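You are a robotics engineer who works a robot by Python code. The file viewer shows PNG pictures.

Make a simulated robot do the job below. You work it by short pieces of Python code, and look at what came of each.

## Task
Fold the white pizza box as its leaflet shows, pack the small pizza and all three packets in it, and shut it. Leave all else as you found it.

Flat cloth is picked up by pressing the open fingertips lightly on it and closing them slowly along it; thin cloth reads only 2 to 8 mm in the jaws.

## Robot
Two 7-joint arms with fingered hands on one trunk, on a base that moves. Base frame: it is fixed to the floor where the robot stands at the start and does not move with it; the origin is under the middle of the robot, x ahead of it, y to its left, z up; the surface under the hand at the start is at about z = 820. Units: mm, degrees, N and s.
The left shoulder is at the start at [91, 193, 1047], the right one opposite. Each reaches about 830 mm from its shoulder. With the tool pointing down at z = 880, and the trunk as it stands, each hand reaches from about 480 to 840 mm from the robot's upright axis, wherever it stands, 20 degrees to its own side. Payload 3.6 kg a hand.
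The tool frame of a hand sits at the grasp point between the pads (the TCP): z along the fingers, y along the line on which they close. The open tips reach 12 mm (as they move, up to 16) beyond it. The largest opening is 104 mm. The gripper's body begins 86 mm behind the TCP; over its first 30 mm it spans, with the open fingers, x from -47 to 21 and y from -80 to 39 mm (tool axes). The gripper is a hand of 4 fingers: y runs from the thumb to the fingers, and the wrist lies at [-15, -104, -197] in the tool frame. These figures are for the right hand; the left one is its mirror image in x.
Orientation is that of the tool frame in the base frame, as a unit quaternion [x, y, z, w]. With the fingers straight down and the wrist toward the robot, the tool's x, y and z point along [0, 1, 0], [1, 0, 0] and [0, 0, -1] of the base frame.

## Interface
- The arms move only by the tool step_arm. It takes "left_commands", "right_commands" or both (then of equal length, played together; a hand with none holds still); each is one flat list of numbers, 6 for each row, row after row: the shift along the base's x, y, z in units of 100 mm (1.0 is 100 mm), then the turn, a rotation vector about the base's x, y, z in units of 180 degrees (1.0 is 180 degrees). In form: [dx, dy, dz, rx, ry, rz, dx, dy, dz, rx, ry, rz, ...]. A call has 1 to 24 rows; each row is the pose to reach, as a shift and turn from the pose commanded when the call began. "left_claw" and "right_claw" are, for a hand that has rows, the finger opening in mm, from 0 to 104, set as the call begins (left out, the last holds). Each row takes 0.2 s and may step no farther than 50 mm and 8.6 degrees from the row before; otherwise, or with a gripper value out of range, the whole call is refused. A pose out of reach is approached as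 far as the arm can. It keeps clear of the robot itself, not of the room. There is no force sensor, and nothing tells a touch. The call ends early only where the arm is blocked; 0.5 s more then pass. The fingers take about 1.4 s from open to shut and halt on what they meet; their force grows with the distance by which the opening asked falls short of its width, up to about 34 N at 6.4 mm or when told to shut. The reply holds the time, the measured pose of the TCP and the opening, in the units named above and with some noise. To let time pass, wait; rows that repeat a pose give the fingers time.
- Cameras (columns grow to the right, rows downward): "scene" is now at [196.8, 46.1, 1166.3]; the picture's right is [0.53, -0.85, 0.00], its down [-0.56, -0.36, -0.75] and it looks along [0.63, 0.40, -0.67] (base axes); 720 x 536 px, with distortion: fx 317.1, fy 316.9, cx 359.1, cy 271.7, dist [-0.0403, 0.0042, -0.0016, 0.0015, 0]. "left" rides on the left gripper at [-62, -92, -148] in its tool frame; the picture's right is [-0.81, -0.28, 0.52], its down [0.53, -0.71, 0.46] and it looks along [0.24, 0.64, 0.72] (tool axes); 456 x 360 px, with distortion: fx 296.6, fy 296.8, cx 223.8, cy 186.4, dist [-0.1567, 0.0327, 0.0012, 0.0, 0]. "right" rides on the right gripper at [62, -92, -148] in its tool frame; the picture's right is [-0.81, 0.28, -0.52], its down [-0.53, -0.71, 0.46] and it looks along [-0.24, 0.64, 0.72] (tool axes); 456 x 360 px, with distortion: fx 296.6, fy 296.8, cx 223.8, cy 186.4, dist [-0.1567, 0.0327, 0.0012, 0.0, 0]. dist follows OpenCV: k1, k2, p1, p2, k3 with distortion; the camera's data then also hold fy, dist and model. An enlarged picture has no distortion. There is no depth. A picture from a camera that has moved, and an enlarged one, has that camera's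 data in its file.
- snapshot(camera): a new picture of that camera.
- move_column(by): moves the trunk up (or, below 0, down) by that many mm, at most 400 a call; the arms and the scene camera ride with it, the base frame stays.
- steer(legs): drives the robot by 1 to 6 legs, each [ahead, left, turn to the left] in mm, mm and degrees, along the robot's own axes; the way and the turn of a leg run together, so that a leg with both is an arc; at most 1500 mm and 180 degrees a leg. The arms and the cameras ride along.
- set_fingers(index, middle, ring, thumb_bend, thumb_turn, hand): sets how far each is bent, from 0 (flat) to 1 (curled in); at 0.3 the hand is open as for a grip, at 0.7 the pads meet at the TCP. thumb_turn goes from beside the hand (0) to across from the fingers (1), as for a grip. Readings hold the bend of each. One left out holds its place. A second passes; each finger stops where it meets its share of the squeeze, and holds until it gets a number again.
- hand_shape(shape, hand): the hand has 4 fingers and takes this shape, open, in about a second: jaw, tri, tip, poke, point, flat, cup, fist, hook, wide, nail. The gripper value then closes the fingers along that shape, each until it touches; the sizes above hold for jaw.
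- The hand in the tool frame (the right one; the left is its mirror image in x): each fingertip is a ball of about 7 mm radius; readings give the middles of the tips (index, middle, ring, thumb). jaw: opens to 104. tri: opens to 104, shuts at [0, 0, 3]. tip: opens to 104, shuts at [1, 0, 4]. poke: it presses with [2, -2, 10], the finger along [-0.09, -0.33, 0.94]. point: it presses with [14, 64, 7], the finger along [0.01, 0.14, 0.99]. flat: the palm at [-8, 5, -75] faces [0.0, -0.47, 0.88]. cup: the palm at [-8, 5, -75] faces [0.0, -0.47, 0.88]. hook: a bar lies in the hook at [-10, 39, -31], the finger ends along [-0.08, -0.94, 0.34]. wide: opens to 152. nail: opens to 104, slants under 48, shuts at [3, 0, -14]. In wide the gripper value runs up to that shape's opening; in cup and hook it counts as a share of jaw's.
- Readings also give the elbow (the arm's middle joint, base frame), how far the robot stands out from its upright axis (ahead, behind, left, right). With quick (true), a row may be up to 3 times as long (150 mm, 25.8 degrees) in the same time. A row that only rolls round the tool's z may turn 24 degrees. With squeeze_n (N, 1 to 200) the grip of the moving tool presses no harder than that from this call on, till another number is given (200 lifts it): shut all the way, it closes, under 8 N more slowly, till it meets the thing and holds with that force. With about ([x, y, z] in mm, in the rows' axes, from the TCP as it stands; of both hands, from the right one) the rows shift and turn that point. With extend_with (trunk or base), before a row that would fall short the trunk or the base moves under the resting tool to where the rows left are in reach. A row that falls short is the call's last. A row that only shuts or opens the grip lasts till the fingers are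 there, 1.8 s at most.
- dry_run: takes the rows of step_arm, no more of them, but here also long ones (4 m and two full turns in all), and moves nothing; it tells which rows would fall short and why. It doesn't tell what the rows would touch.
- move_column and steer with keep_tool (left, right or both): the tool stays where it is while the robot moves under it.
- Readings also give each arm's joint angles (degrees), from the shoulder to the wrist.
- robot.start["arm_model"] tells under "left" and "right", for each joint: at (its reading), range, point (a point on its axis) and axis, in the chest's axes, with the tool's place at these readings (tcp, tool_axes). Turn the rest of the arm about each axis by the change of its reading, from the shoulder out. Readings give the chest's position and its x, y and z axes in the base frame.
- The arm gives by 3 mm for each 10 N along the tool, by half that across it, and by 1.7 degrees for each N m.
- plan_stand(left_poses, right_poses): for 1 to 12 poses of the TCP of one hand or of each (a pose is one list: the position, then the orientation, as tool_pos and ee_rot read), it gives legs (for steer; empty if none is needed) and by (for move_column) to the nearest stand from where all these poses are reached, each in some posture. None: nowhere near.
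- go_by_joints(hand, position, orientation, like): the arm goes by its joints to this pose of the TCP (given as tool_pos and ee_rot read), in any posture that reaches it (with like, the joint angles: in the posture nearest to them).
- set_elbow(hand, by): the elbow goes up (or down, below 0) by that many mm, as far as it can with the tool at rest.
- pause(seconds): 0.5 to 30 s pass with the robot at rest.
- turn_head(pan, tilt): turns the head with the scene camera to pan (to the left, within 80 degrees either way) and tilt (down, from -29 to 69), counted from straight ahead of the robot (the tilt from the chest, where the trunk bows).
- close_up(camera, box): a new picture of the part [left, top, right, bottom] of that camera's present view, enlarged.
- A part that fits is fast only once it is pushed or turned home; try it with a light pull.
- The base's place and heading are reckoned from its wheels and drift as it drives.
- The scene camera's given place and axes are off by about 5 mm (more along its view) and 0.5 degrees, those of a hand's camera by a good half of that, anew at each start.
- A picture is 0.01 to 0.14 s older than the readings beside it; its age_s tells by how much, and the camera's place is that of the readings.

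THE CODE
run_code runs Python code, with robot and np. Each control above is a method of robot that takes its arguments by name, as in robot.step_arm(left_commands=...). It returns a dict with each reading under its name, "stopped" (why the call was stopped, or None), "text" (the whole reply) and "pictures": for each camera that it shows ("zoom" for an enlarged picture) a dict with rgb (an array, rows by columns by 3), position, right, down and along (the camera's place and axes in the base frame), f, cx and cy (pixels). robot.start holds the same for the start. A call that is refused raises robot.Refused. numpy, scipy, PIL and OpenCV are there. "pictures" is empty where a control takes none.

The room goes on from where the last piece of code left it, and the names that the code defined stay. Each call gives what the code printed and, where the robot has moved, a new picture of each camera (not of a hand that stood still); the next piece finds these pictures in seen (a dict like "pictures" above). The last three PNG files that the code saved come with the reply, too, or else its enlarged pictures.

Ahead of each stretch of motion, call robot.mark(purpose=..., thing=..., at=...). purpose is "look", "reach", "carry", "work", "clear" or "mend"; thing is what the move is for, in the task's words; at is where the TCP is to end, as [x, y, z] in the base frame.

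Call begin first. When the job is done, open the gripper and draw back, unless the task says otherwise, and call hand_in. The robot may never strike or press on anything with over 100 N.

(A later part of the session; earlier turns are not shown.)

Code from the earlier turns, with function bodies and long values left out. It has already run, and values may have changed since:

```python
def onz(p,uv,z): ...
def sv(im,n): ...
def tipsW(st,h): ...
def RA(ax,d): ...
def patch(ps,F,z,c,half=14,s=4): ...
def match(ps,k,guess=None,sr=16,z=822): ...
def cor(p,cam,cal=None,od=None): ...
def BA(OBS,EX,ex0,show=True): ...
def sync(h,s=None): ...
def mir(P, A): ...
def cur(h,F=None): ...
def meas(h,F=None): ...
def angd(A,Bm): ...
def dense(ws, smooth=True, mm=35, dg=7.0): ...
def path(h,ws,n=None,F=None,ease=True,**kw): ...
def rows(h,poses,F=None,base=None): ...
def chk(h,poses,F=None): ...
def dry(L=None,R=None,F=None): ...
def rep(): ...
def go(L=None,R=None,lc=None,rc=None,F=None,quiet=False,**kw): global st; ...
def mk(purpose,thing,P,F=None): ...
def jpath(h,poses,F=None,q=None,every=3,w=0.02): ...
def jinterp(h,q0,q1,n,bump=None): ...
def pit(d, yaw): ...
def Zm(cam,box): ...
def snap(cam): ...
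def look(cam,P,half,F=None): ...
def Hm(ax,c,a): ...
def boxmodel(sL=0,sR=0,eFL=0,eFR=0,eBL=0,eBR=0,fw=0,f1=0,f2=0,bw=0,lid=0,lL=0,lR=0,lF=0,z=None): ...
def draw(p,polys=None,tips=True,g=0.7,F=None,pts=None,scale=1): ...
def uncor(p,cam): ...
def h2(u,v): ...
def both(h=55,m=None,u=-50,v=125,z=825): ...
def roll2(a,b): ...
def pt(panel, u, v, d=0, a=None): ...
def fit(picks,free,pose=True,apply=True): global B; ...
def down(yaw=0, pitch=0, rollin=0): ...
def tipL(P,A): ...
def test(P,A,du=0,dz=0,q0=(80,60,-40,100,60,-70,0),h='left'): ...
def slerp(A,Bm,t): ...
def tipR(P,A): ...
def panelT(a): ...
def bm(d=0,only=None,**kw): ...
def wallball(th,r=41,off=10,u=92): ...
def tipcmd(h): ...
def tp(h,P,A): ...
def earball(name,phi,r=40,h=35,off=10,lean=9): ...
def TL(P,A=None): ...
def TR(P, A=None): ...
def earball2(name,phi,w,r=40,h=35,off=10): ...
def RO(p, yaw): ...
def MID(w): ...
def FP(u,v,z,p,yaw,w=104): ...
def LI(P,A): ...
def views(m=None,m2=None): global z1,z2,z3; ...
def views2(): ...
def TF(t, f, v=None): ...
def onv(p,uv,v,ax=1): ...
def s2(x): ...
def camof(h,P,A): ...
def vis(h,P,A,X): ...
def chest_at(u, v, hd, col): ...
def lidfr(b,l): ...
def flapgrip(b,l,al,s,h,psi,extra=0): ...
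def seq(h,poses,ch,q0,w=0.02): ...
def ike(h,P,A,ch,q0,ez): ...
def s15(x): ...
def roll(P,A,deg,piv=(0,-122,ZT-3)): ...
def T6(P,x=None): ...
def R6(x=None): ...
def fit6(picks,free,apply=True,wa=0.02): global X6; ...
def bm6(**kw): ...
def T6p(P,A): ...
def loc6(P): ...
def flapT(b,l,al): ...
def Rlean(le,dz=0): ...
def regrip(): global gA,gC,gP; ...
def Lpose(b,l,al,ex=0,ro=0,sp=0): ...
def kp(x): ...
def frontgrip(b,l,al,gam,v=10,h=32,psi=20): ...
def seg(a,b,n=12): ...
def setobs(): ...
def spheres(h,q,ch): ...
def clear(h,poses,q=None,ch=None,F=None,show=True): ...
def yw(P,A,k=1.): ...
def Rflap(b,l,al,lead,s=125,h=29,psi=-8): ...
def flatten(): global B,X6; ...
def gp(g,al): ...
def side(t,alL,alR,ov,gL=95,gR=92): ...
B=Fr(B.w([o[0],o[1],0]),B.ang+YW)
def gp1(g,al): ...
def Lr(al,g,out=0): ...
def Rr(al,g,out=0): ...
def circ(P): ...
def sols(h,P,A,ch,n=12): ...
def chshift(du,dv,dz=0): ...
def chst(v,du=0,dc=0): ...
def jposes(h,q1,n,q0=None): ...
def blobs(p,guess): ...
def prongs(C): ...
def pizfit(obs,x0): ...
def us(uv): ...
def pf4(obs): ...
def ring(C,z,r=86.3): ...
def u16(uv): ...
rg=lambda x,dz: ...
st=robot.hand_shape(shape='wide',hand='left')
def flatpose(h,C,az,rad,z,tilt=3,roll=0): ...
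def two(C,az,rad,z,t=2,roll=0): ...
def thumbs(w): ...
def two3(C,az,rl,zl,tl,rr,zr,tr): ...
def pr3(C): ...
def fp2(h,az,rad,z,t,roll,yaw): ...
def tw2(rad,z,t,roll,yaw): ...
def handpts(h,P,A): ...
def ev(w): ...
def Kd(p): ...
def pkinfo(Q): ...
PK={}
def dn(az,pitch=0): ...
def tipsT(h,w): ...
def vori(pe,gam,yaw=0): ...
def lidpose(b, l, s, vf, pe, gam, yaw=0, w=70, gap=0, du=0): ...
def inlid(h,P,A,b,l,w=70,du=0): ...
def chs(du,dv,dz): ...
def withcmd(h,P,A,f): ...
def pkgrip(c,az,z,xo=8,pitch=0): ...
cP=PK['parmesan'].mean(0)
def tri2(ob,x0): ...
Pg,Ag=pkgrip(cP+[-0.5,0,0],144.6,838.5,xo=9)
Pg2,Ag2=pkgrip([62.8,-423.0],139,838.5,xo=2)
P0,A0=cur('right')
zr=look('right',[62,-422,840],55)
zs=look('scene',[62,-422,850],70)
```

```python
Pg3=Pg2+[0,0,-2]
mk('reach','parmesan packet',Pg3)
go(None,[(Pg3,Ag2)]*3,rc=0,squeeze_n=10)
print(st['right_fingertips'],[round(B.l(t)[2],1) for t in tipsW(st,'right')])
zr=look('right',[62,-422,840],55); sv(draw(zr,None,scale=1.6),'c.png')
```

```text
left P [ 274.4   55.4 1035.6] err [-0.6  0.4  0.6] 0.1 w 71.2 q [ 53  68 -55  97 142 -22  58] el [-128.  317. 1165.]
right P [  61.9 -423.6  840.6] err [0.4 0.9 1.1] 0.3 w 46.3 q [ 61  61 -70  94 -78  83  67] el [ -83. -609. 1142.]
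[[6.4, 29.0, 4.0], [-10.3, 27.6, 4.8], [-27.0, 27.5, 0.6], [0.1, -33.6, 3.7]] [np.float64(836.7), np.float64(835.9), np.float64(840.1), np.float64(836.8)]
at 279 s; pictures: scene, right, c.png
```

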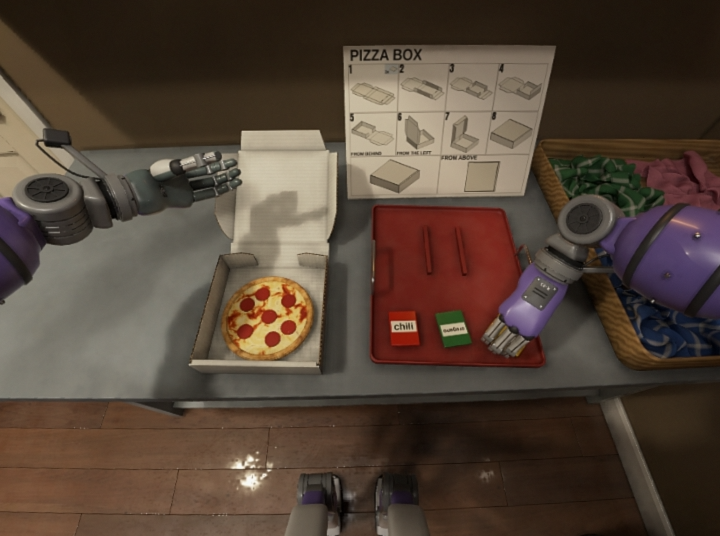

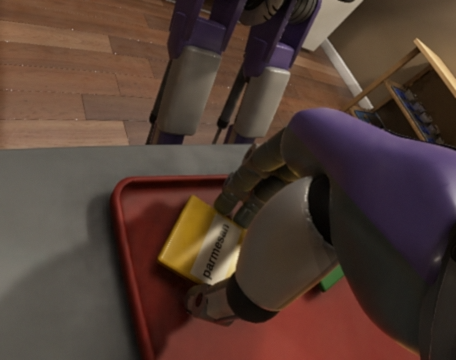

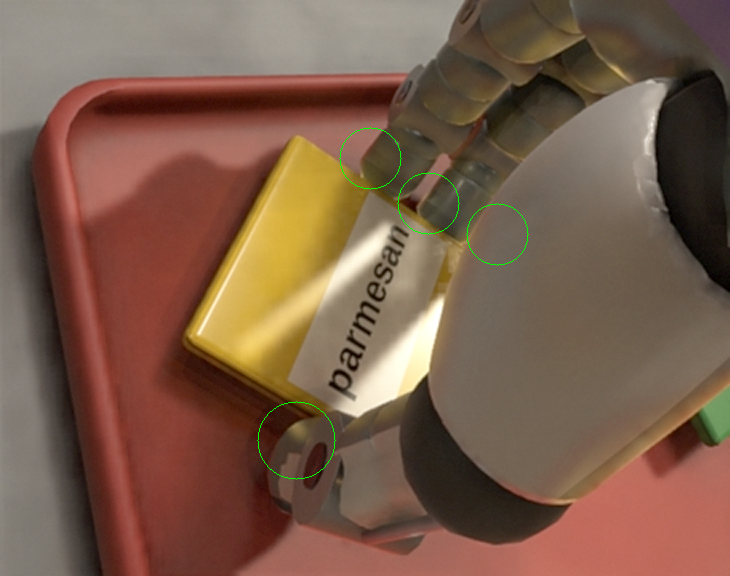

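```python
P0,A0=cur('right')
Pq,Aq=pkgrip([84,-193],90,912,xo=2)
R=path('right',[(P0+[0,4,30],A0),(P0*0.7+Pq*0.3+[0,0,42],slerp(A0,Aq,0.3)),(Pq,Aq)],n=11)
clear('right',R); print(chk('right',R))
mk('carry','parmesan packet',Pq+[15,159,0])
if go(None,R):
    print(st['right_grip_width'])
    st=robot.steer(legs=[[16.5,159,0]]); print(st['stopped'],st['robot x, y, heading']); sync('left'); sync('right'); rep()
p=snap('scene'); sv(draw(p,{**bm(),**PK},scale=1.5),'a.png')
pr=snap('right'); pl=snap('left'); sv(np.hstack([draw(pl,bm(),scale=1.6),draw(pr,bm(),scale=1.6)]),'c.png')
```

```text
right {'table': (113, 0, 8), 'box': (154, 10, 8), 'handles': (70, 0, 8), 'pizza': (259, 10, 8)} [  64.   46.  -69.  120. -106.   60.  154.]
[31.   5.6]
left P [ 274.4   55.5 1035.6] err [-0.6  0.5  0.6] 0.1 w 71.2 q [ 53  68 -55  97 142 -22  58] el [-128.  317. 1165.]
right P [  84.5 -193.8  913.5] err [ 2.5 -0.8 -1.5] 0.2 w 42.6 q [  65   46  -70  120 -106   59  154] el [ -32. -556. 1108.]
42.6
None [110.7, 231.5, 21.3]
left P [ 286.3  217.8 1035.7] err [0. 0. 0.] 0.0 w 71.2 q [ 53  68 -55  97 142 -22  58] el [-117.  479. 1163.]
right P [ 96.5 -31.5 913.6] err [0. 0. 0.] 0.0 w 42.9 q [  65   46  -70  120 -106   59  154] el [ -15. -394. 1111.]
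at 284 s; pictures: scene, right, left, a.png, c.png
```

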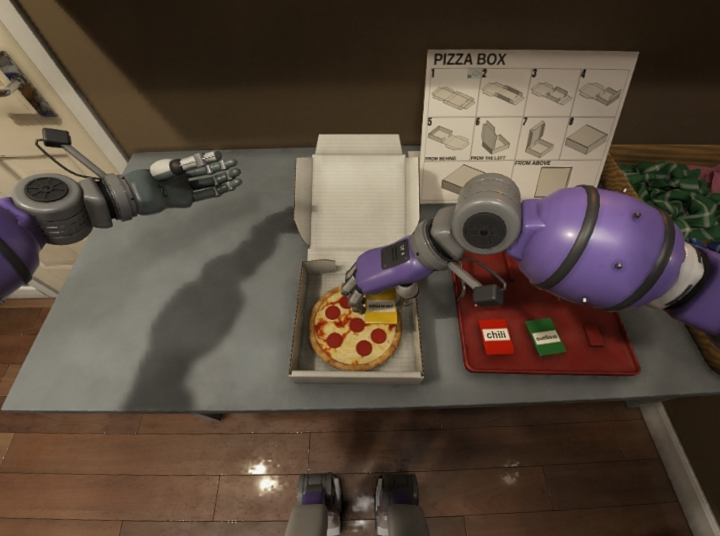

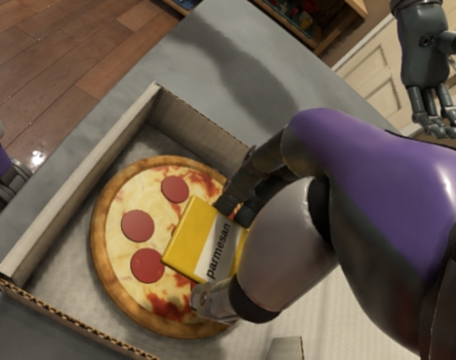

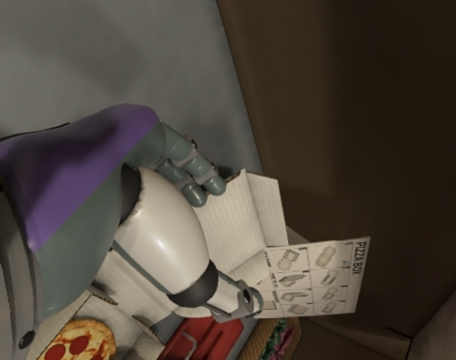

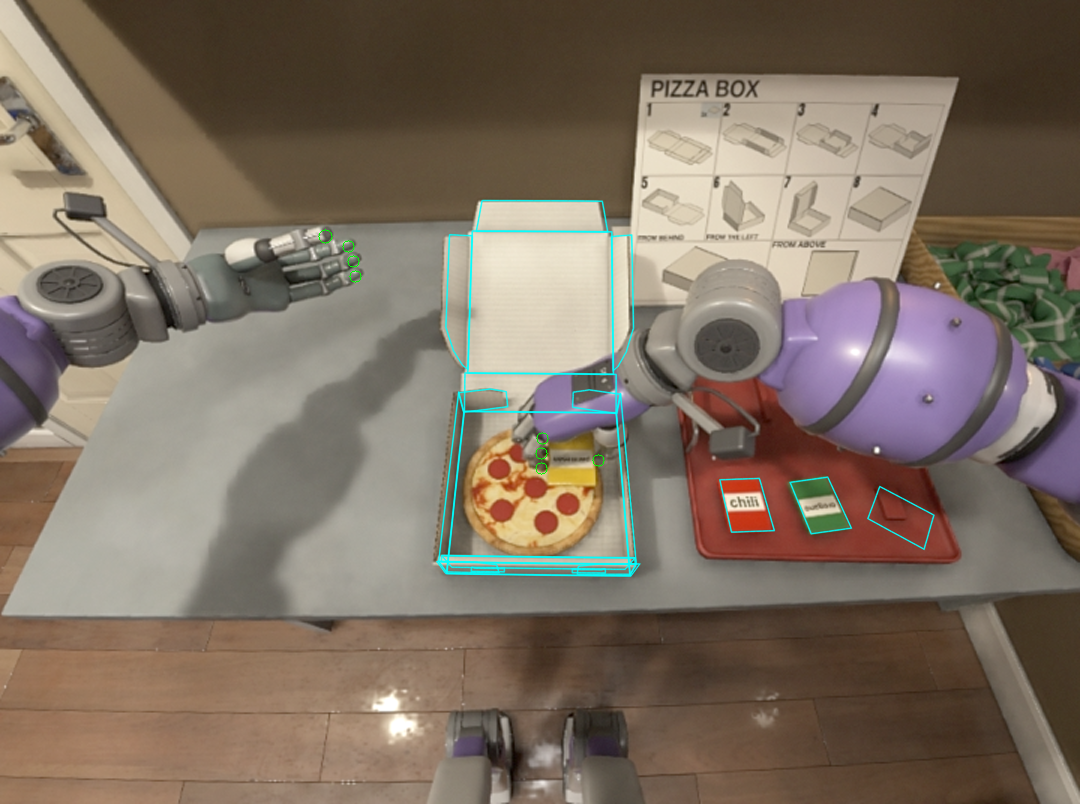

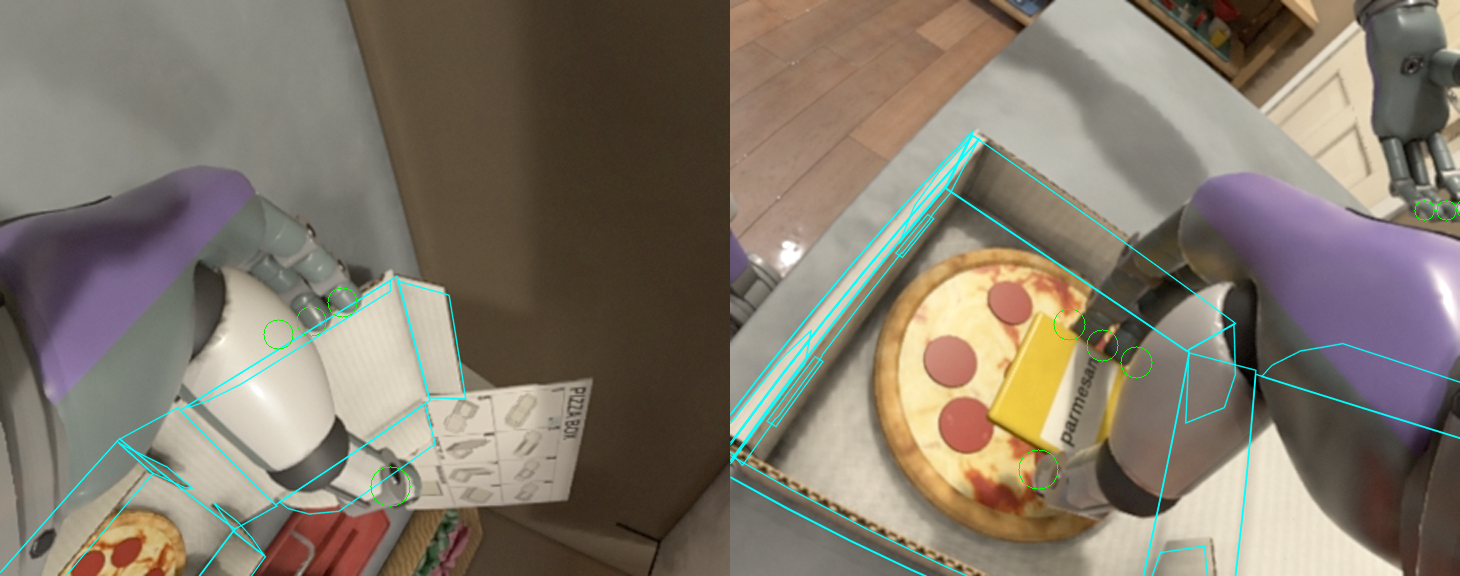

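```python
P0,A0=cur('right'); Pp=np.array([96.5,-31.,844.5]); Ap=dn(90)
R=path('right',[(Pp,Ap)],n=5); clear('right',R)
mk('carry','parmesan packet',Pp)
go(None,R)
cO=PK['oregano'].mean(0); Ph,Ah=pkgrip(cO,97.8,838.5+40,xo=3)
R2=path('right',[(Pp+[0,0,35],Ap),(Pp+[-6,-45,72],Ap),(Ph+[2,90,36],slerp(Ap,Ah,0.7)),(Ph,Ah)],n=13)
clear('right',R2); print(chk('right',R2))
mk('clear','parmesan packet',Pp)
go(None,[(Pp,Ap)],rc=60,quiet=True)
mk('reach','oregano packet',Ph)
go(None,R2,rc=64)
p=look('scene',[100,-170,840],190); sv(draw(p,{**bm(),**PK},scale=1.5),'a.png')
zr=look('right',[77,-329,840],60); sv(draw(zr,PK,scale=1.6),'c.png')
```

```text
right {'table': (96, 4, 8), 'box': (51, 4, 8), 'handles': (102, 4, 7), 'pizza': (99, 4, 8)} [  59.   44.  -73.  112. -110.   52.  148.]
left P [ 286.   218.1 1035.7] err [-0.3  0.3  0. ] 0.0 w 71.2 q [ 53  68 -55  97 142 -22  58] el [-117.  479. 1163.]
right P [ 98.8 -30.2 846.4] err [2.3 0.8 1.9] 0.3 w 43.4 q [  58   43  -72  111 -109   53  147] el [ -31. -384. 1085.]
right {'table': (119, 0, 8), 'box': (73, 0, 8), 'handles': (111, 5, 8), 'pizza': (119, 0, 8)} [ 52.  82. -63. 100. -61.  62.  83.]
[32.1  1. ]
left P [ 286.3  218.  1035.8] err [-0.   0.2  0.1] 0.0 w 71.2 q [ 53  68 -55  97 142 -22  58] el [-117.  479. 1163.]
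right P [  76.2 -327.9  881.4] err [ 1.6  1.7 -0.1] 0.2 w 62.6 q [ 50  81 -61 100 -62  62  83] el [-146. -496. 1211.]
at 290 s; pictures: scene, right, a.png, c.png
```

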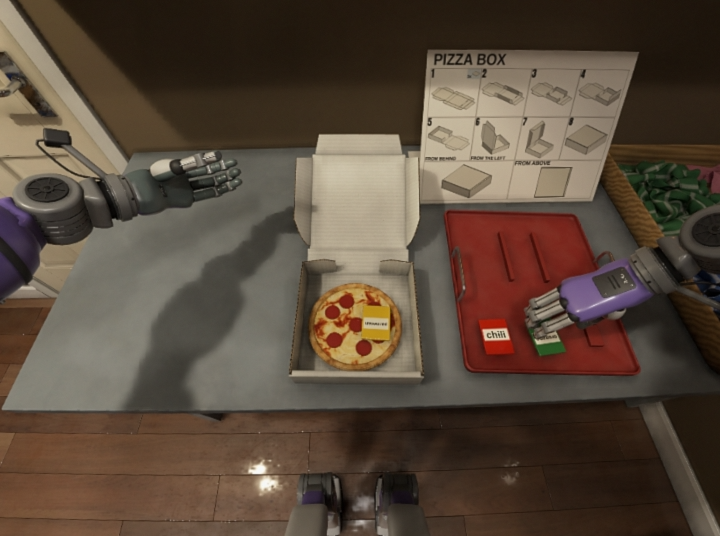

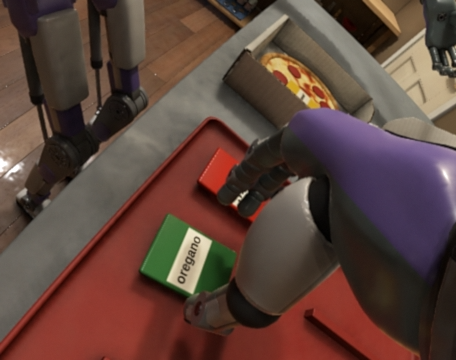

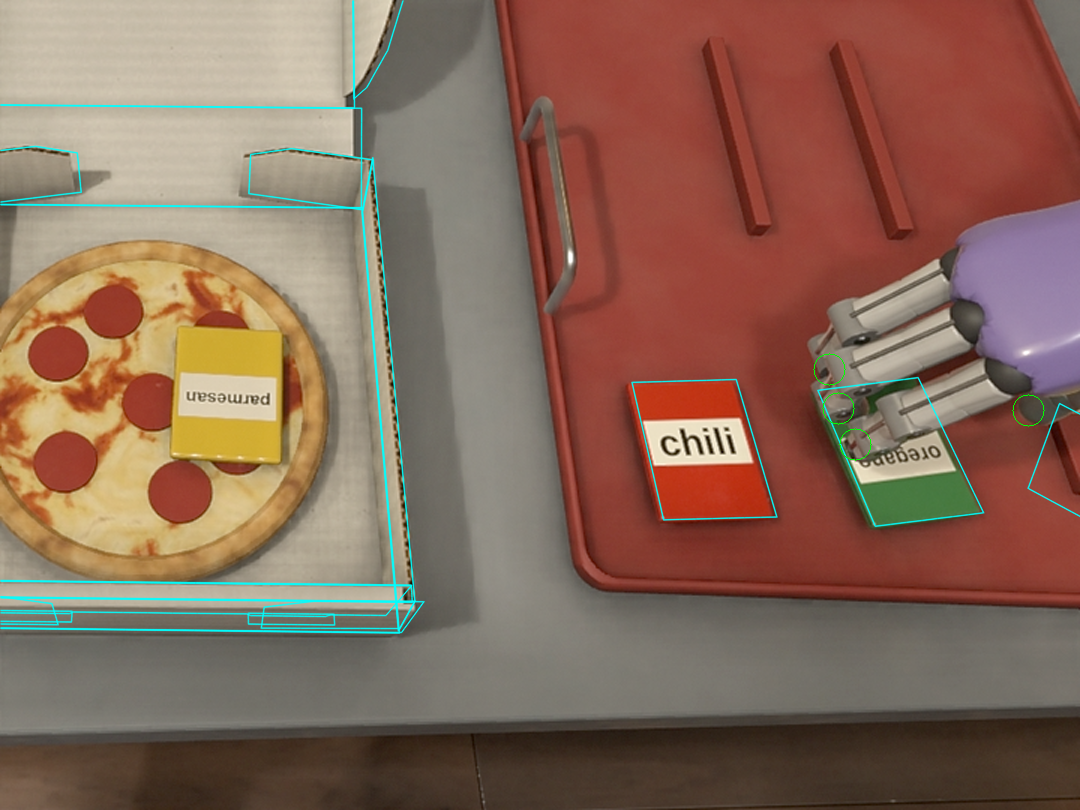

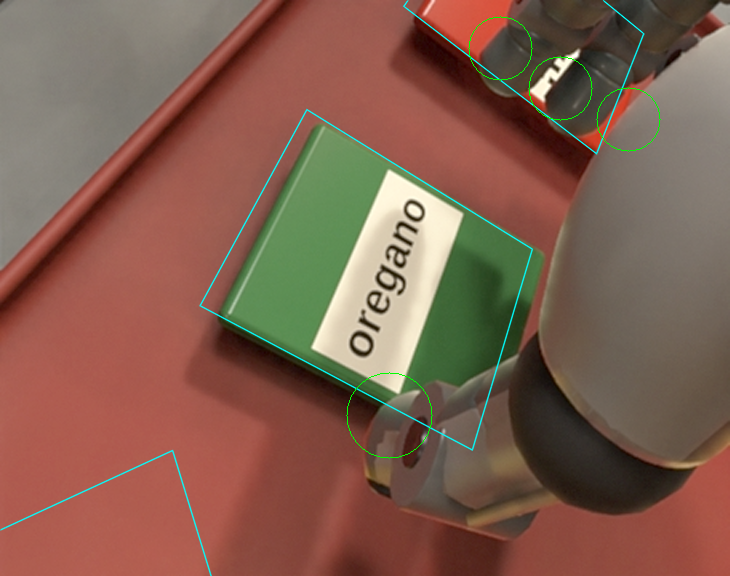

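```python
Pg,Ag=pkgrip(cO+[-1.5,-0.5,0],97.8,838,xo=4)
mk('reach','oregano packet',Pg)
go(None,path('right',[(Pg,Ag)],n=4),quiet=True)
print(meas('right')[0]-Pg)
if meas('right')[0][2]-Pg[2]<3:
    go(None,[(Pg,Ag)],rc=0,squeeze_n=9)
    print(st['right_fingertips'],[round(B.l(t)[2],1) for t in tipsW(st,'right')])
zr=look('right',[77,-329,840],55); sv(draw(zr,None,scale=1.6),'c.png')
```

```text
[ 1.2 -2.5  0. ]
left P [ 286.3  218.  1035.6] err [-0.   0.2 -0.1] 0.2 w 71.2 q [ 53  68 -55  97 142 -22  58] el [-117.  479. 1163.]
right P [  73.1 -332.8  841.4] err [ 1.1 -2.5  0.4] 0.4 w 46.0 q [ 47  77 -62  95 -63  59  79] el [-137. -487. 1189.]
[[6.0, 30.4, 4.7], [-11.2, 30.0, 2.8], [-27.5, 28.1, 1.3], [0.0, -30.8, 3.5]] [np.float64(836.5), np.float64(838.4), np.float64(839.9), np.float64(838.1)]
at 293 s; pictures: scene, right, c.png
```

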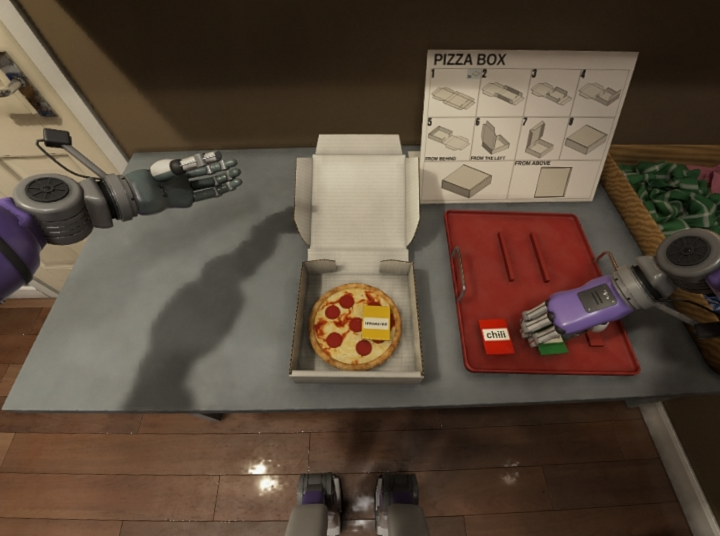

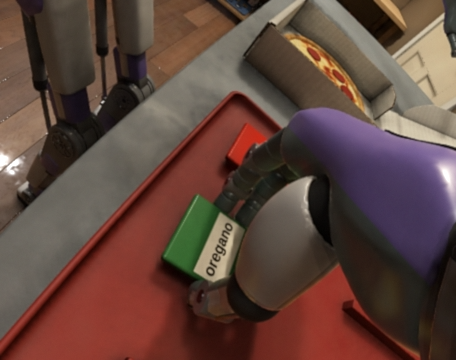

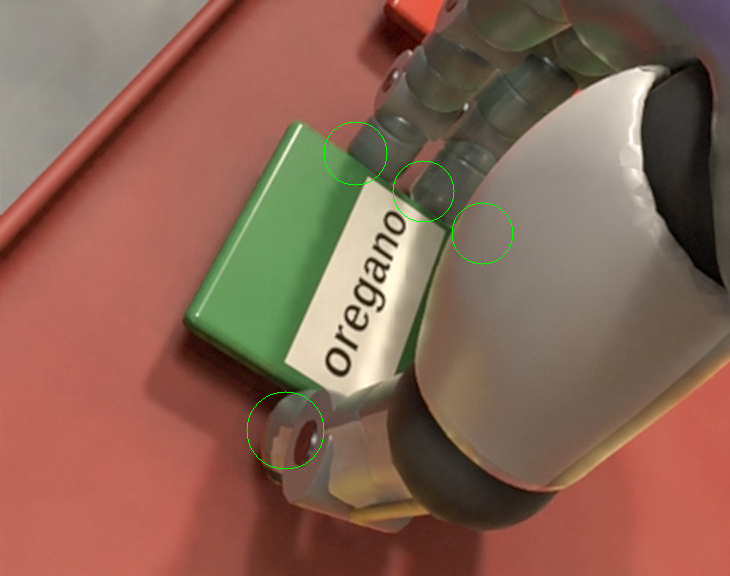

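```python
P0,A0=cur('right'); Ap=dn(93); Pp=np.array([126.,27,844.5])
R=path('right',[(P0+[0,3,30],A0),(P0+[5,70,68],A0),(Pp+[-18,-85,72],slerp(A0,Ap,0.8)),(Pp+[-1,-5,42],Ap),(Pp,Ap)],n=18)
clear('right',R); print(chk('right',R)); r=robot.dry_run(right_commands=rows('right',R)); print(r['text'][:200])
if 'short' not in r['text']:
    mk('carry','oregano packet',Pp)
    go(None,R)
    zr=look('right',[120,20,836],90); sv(draw(zr,bm(),scale=1.6),'c.png')
    p=look('scene',[100,0,840],130); sv(draw(p,bm(),scale=1.5),'a.png')
```

```text
right {'table': (96, 17, 8), 'box': (90, 17, 8), 'handles': (107, 8, 8), 'pizza': (88, 17, 8)} [  61.   31.  -72.  101. -109.   56.  145.]
[30.4  0.5]
every row is in reach
right fingertips at the last pose, as now bent (base frame): [[431.0, 410.0, 841.0], [446.0, 417.0, 842.0], [462.0, 422.0, 844.0], [460.0, 357.0, 842.0]]
left P [ 285.9  218.  1035.6] err [-0.4  0.3 -0.1] 0.2 w 71.2 q [ 53  68 -55  97 142 -22  58] el [-114.  479. 1163.]
right P [129.9  29.5 850.5] err [3.9 2.5 6. ] 0.5 w 45.0 q [  63   31  -74  101 -109   56  146] el [  11. -329. 1072.]
at 297 s; pictures: scene, right, c.png, a.png
```

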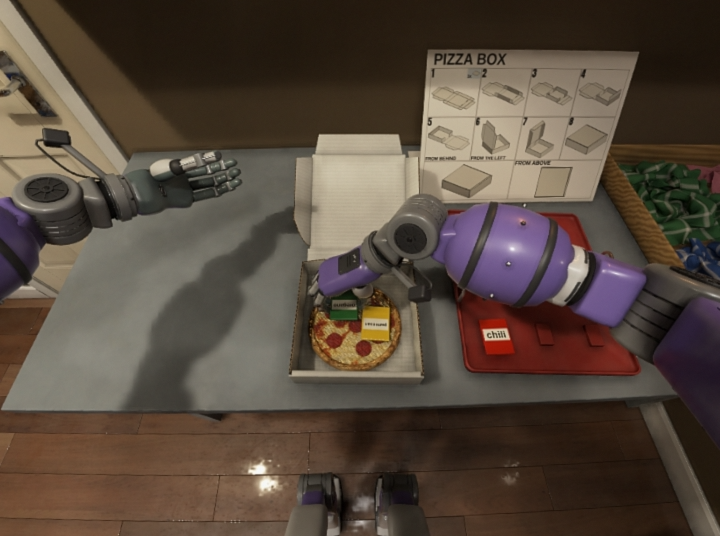

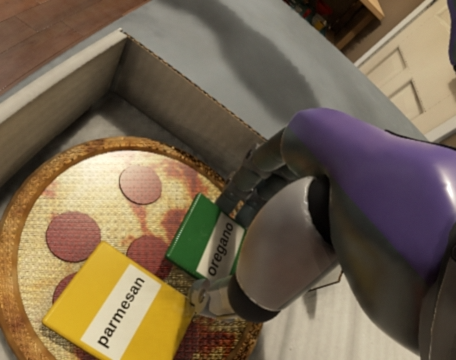

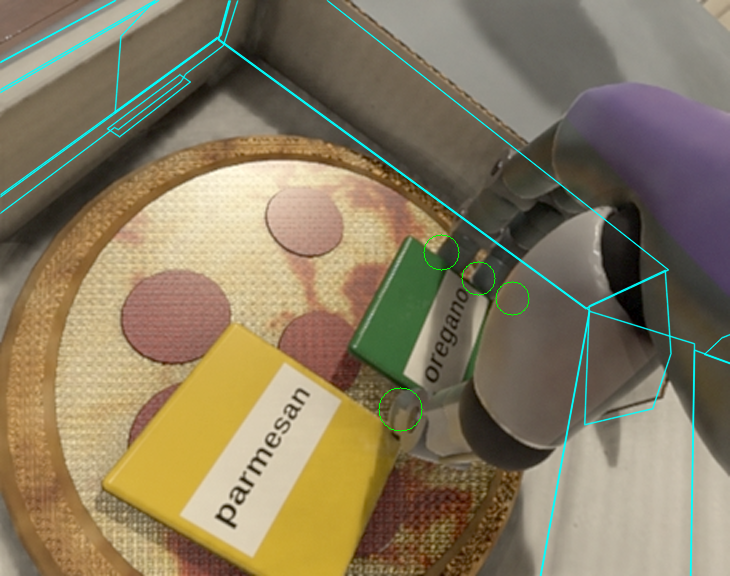

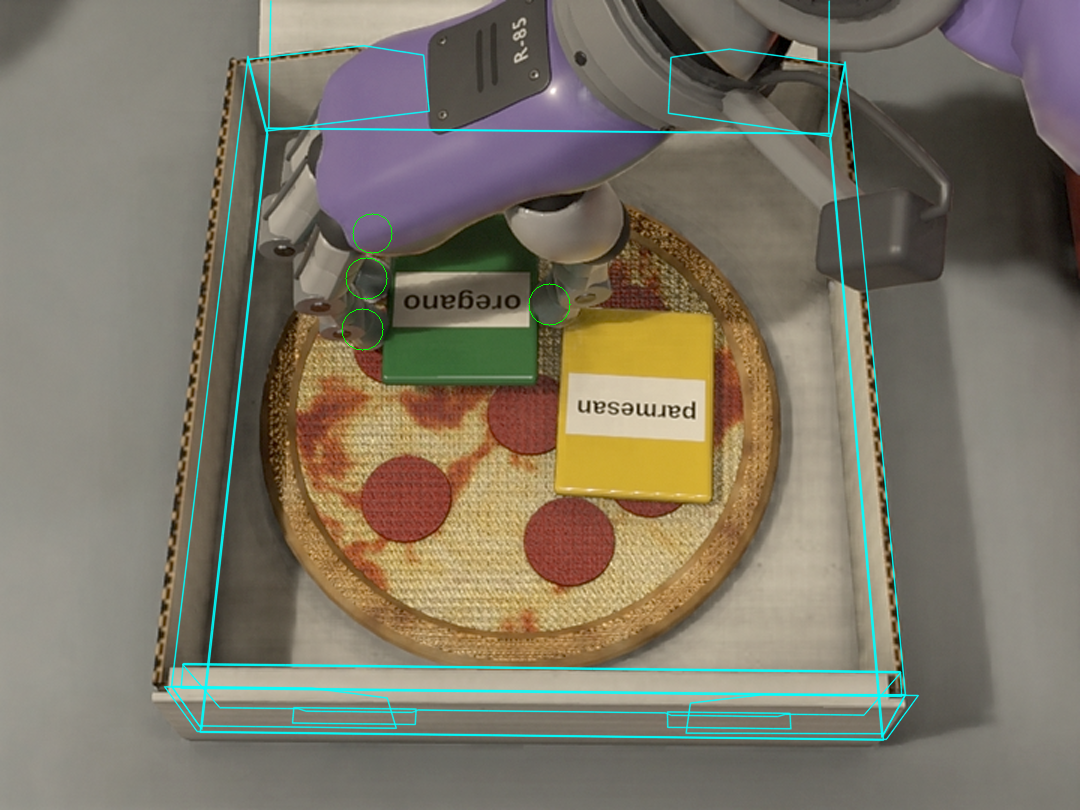

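```python
p=look('scene',[70,20,835],45); sv(draw(p,None,scale=1.5),'a.png')
print(np.array([B.l(t) for t in tipsW(st,'right')]).round(1),st['right_fingertips'])
p2=snap('scene'); sv(draw(p2,None,scale=1.5),'b.png')
```

```text
[[122.5  59.6 845.7]
 [140.9  59.6 845.9]
 [155.4  57.9 850.4]
 [131.5  -1.3 847. ]] [[6.0, 30.4, 4.7], [-12.4, 29.5, 4.6], [-26.8, 27.1, 0.3], [0.0, -30.8, 3.5]]
at 297 s; pictures: a.png, b.png
```

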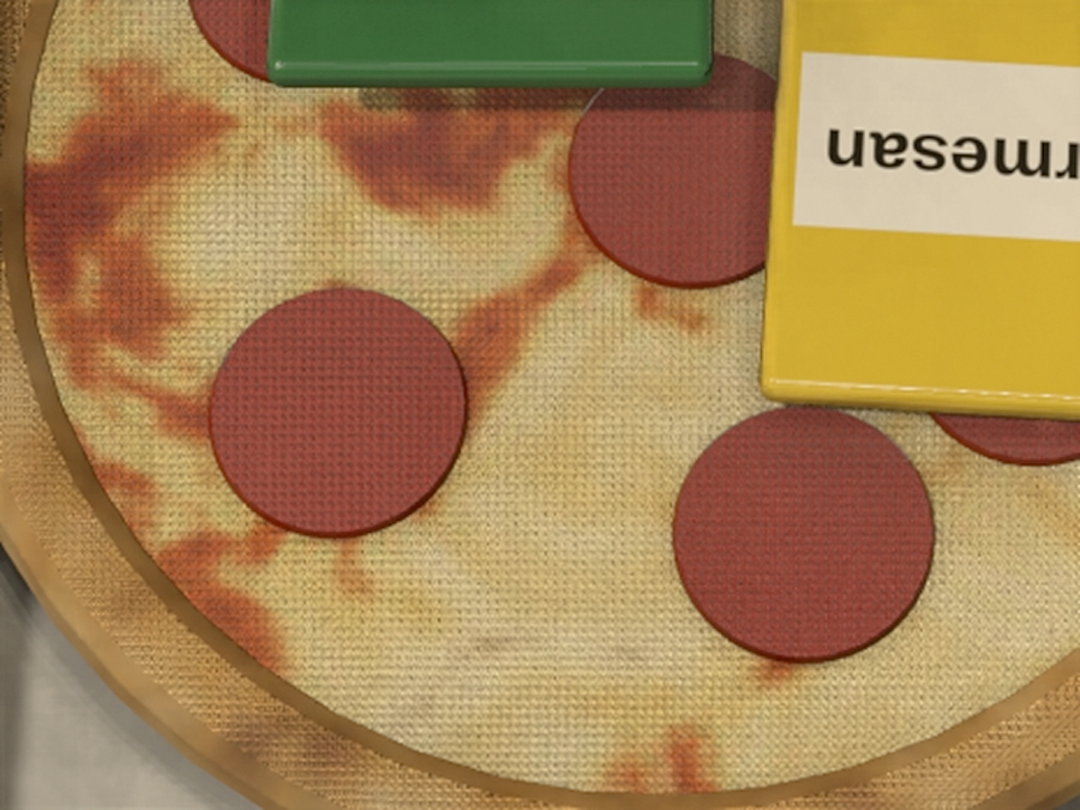

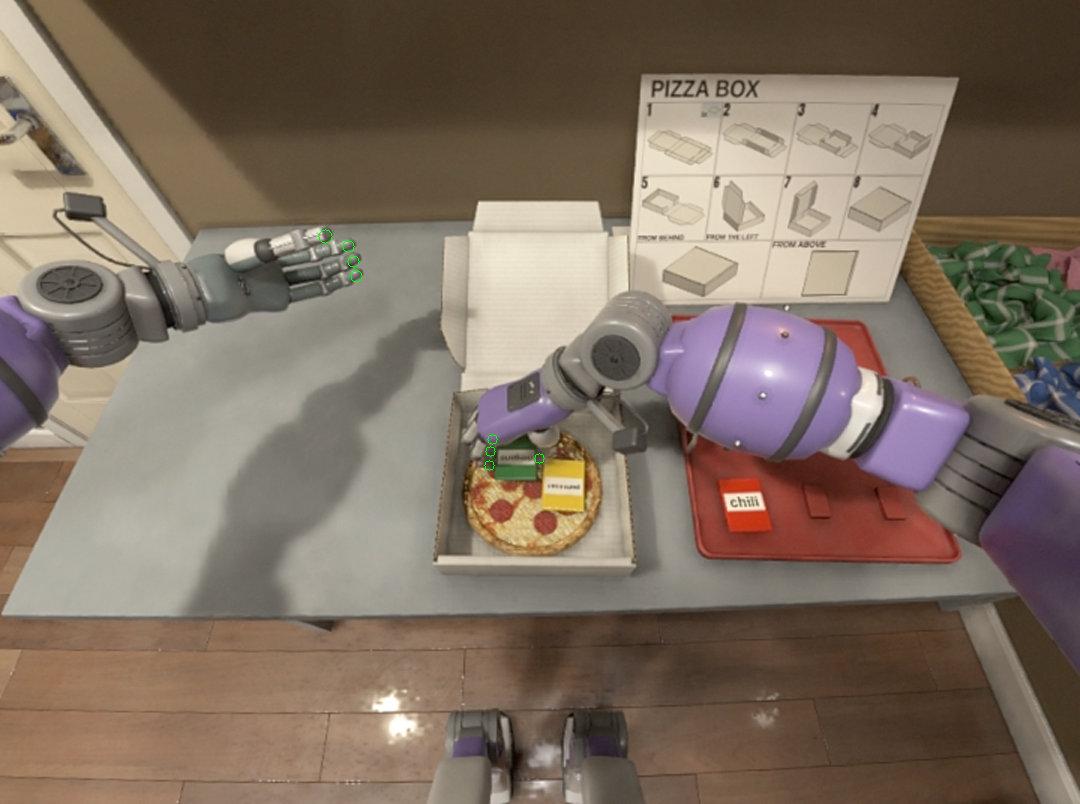

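```python
cC=PK['chili'].mean(0); Ph,Ah=pkgrip(cC+[-1.5,0,0],92.2,838.5+36,xo=4)
Pu=Pp+[0,0,5]
mk('clear','oregano packet',Pu)
go(None,[(Pu,Ap)]*2,rc=57,quiet=True)
R2=path('right',[(Pp+[0,-2,40],Ap),(Pp+[-12,-55,74],Ap),(Ph+[8,75,40],slerp(Ap,Ah,0.7)),(Ph,Ah)],n=13)
clear('right',R2); print(chk('right',R2))
mk('reach','chili packet',Ph)
go(None,R2,rc=64)
p=look('scene',[100,-120,840],170); sv(draw(p,{'c':PK['chili']},scale=1.5),'a.png')
zr=look('right',[77,-242,840],60); sv(draw(zr,{'c':PK['chili']},scale=1.6),'c.png')
```

```text
right {'table': (123, 0, 8), 'box': (108, 0, 8), 'handles': (103, 12, 8), 'pizza': (114, 0, 8)} [ 52.  77. -65. 113. -74.  51. 106.]
[30.1  0.1]
left P [ 286.3  218.  1035.8] err [-0.   0.2  0.1] 0.2 w 71.2 q [ 53  68 -55  97 142 -22  58] el [-114.  479. 1163.]
right P [  73.9 -240.2  877.3] err [ 1.8  1.6 -0.2] 0.3 w 63.2 q [ 52  77 -64 113 -74  51 106] el [-130. -488. 1192.]
at 301 s; pictures: scene, right, a.png, c.png
```

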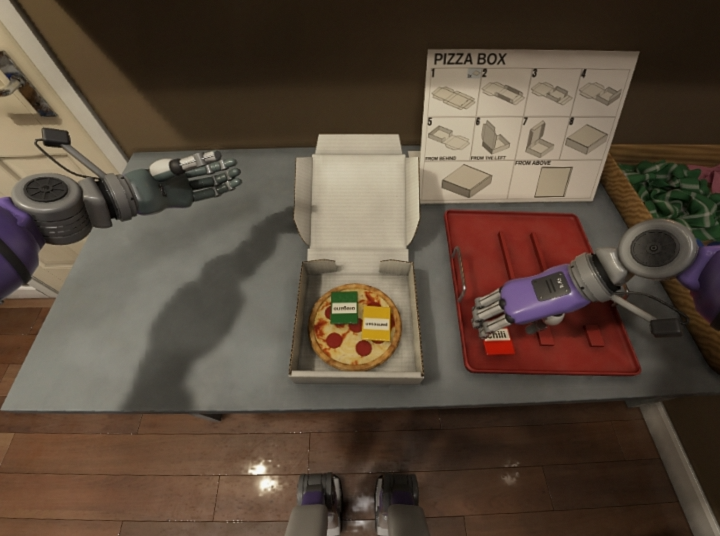

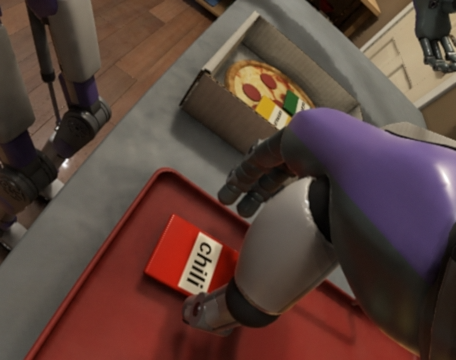

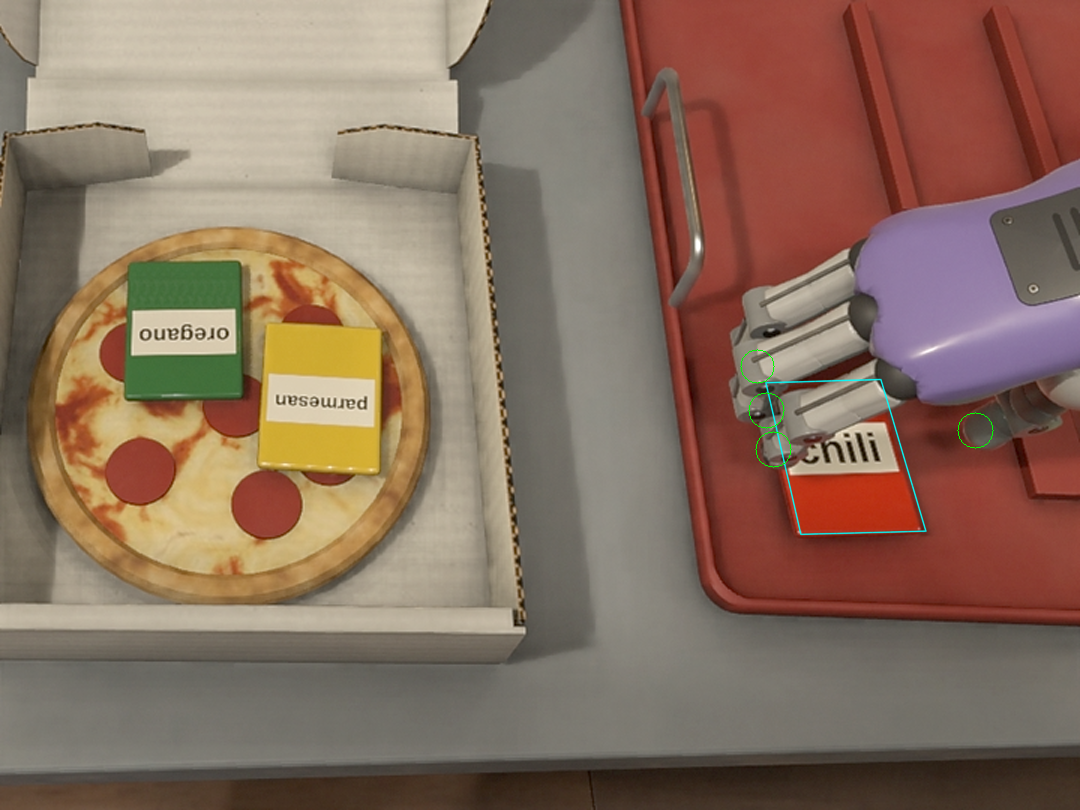

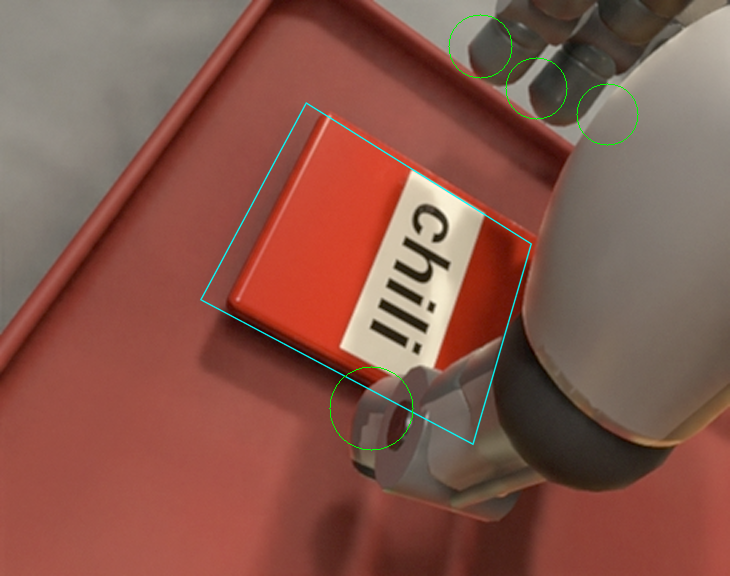

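```python
Pg,Ag=pkgrip(cC+[-1.5,1.5,0],92.2,838.3,xo=4)
mk('reach','chili packet',Pg)
go(None,path('right',[(Pg,Ag)],n=4),quiet=True)
print(meas('right')[0]-Pg)
if meas('right')[0][2]-Pg[2]<3:
    go(None,[(Pg,Ag)],rc=0,squeeze_n=9)
    print(st['right_fingertips'],[round(B.l(t)[2],1) for t in tipsW(st,'right')])
zr=look('right',[77,-242,840],55); sv(draw(zr,None,scale=1.6),'c.png')
print(B.l(onz(p,np.array([s15(a) for a in[(128,262),(241,262),(243,398),(125,398),(265,324),(382,328),(381,470),(258,467)]]),845)).round(1))
```

```text
[ 1.6  1.4 -1.8]
left P [ 286.3  218.  1035.6] err [-0.   0.2 -0.1] 0.2 w 71.2 q [ 53  68 -55  97 142 -22  58] el [-114.  479. 1163.]
right P [  74.3 -240.3  840.5] err [ 2.2  0.  -0.8] 0.3 w 45.8 q [ 50  73 -66 108 -76  49 103] el [-126. -480. 1174.]
[[6.3, 28.6, 4.1], [-10.7, 29.8, 4.0], [-27.8, 26.9, 0.9], [1.6, -31.7, 2.5]] [np.float64(836.3), np.float64(836.5), np.float64(839.6), np.float64(838.1)]
[[161.1  53.  845. ]
 [161.6   3.6 845. ]
 [ 98.    1.9 845. ]
 [ 97.5  50.6 845. ]
 [131.8  -7.1 845. ]
 [130.5 -56.9 845. ]
 [ 67.7 -53.9 845. ]
 [ 68.4  -4.5 845. ]]
at 303 s; pictures: scene, right, c.png
```

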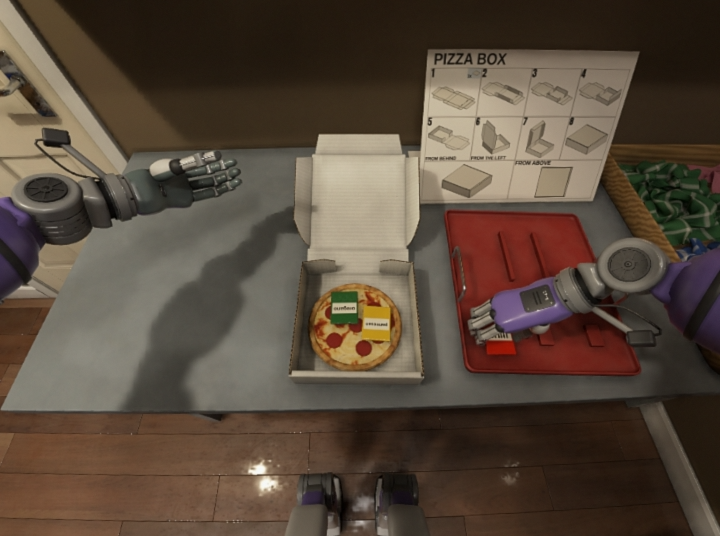

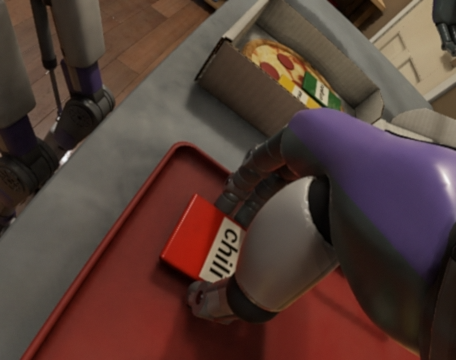

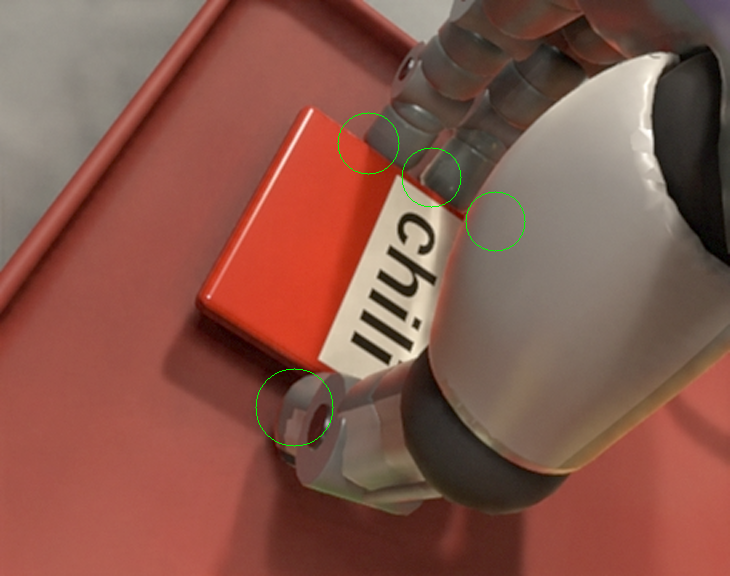

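```python
z1=Zm('scene',(260,230,470,386)); z2=Zm('scene',(260,120,470,276))
sv(draw(z1,None,tips=False,scale=1.5),'a.png'); sv(draw(z2,None,tips=False,scale=1.5),'b.png')
z4=Zm('left',(130,130,330,288)); sv(draw(z4,bm(),tips=False,scale=2),'c.png')
```

```text
at 303 s; pictures: a.png, b.png, c.png
```

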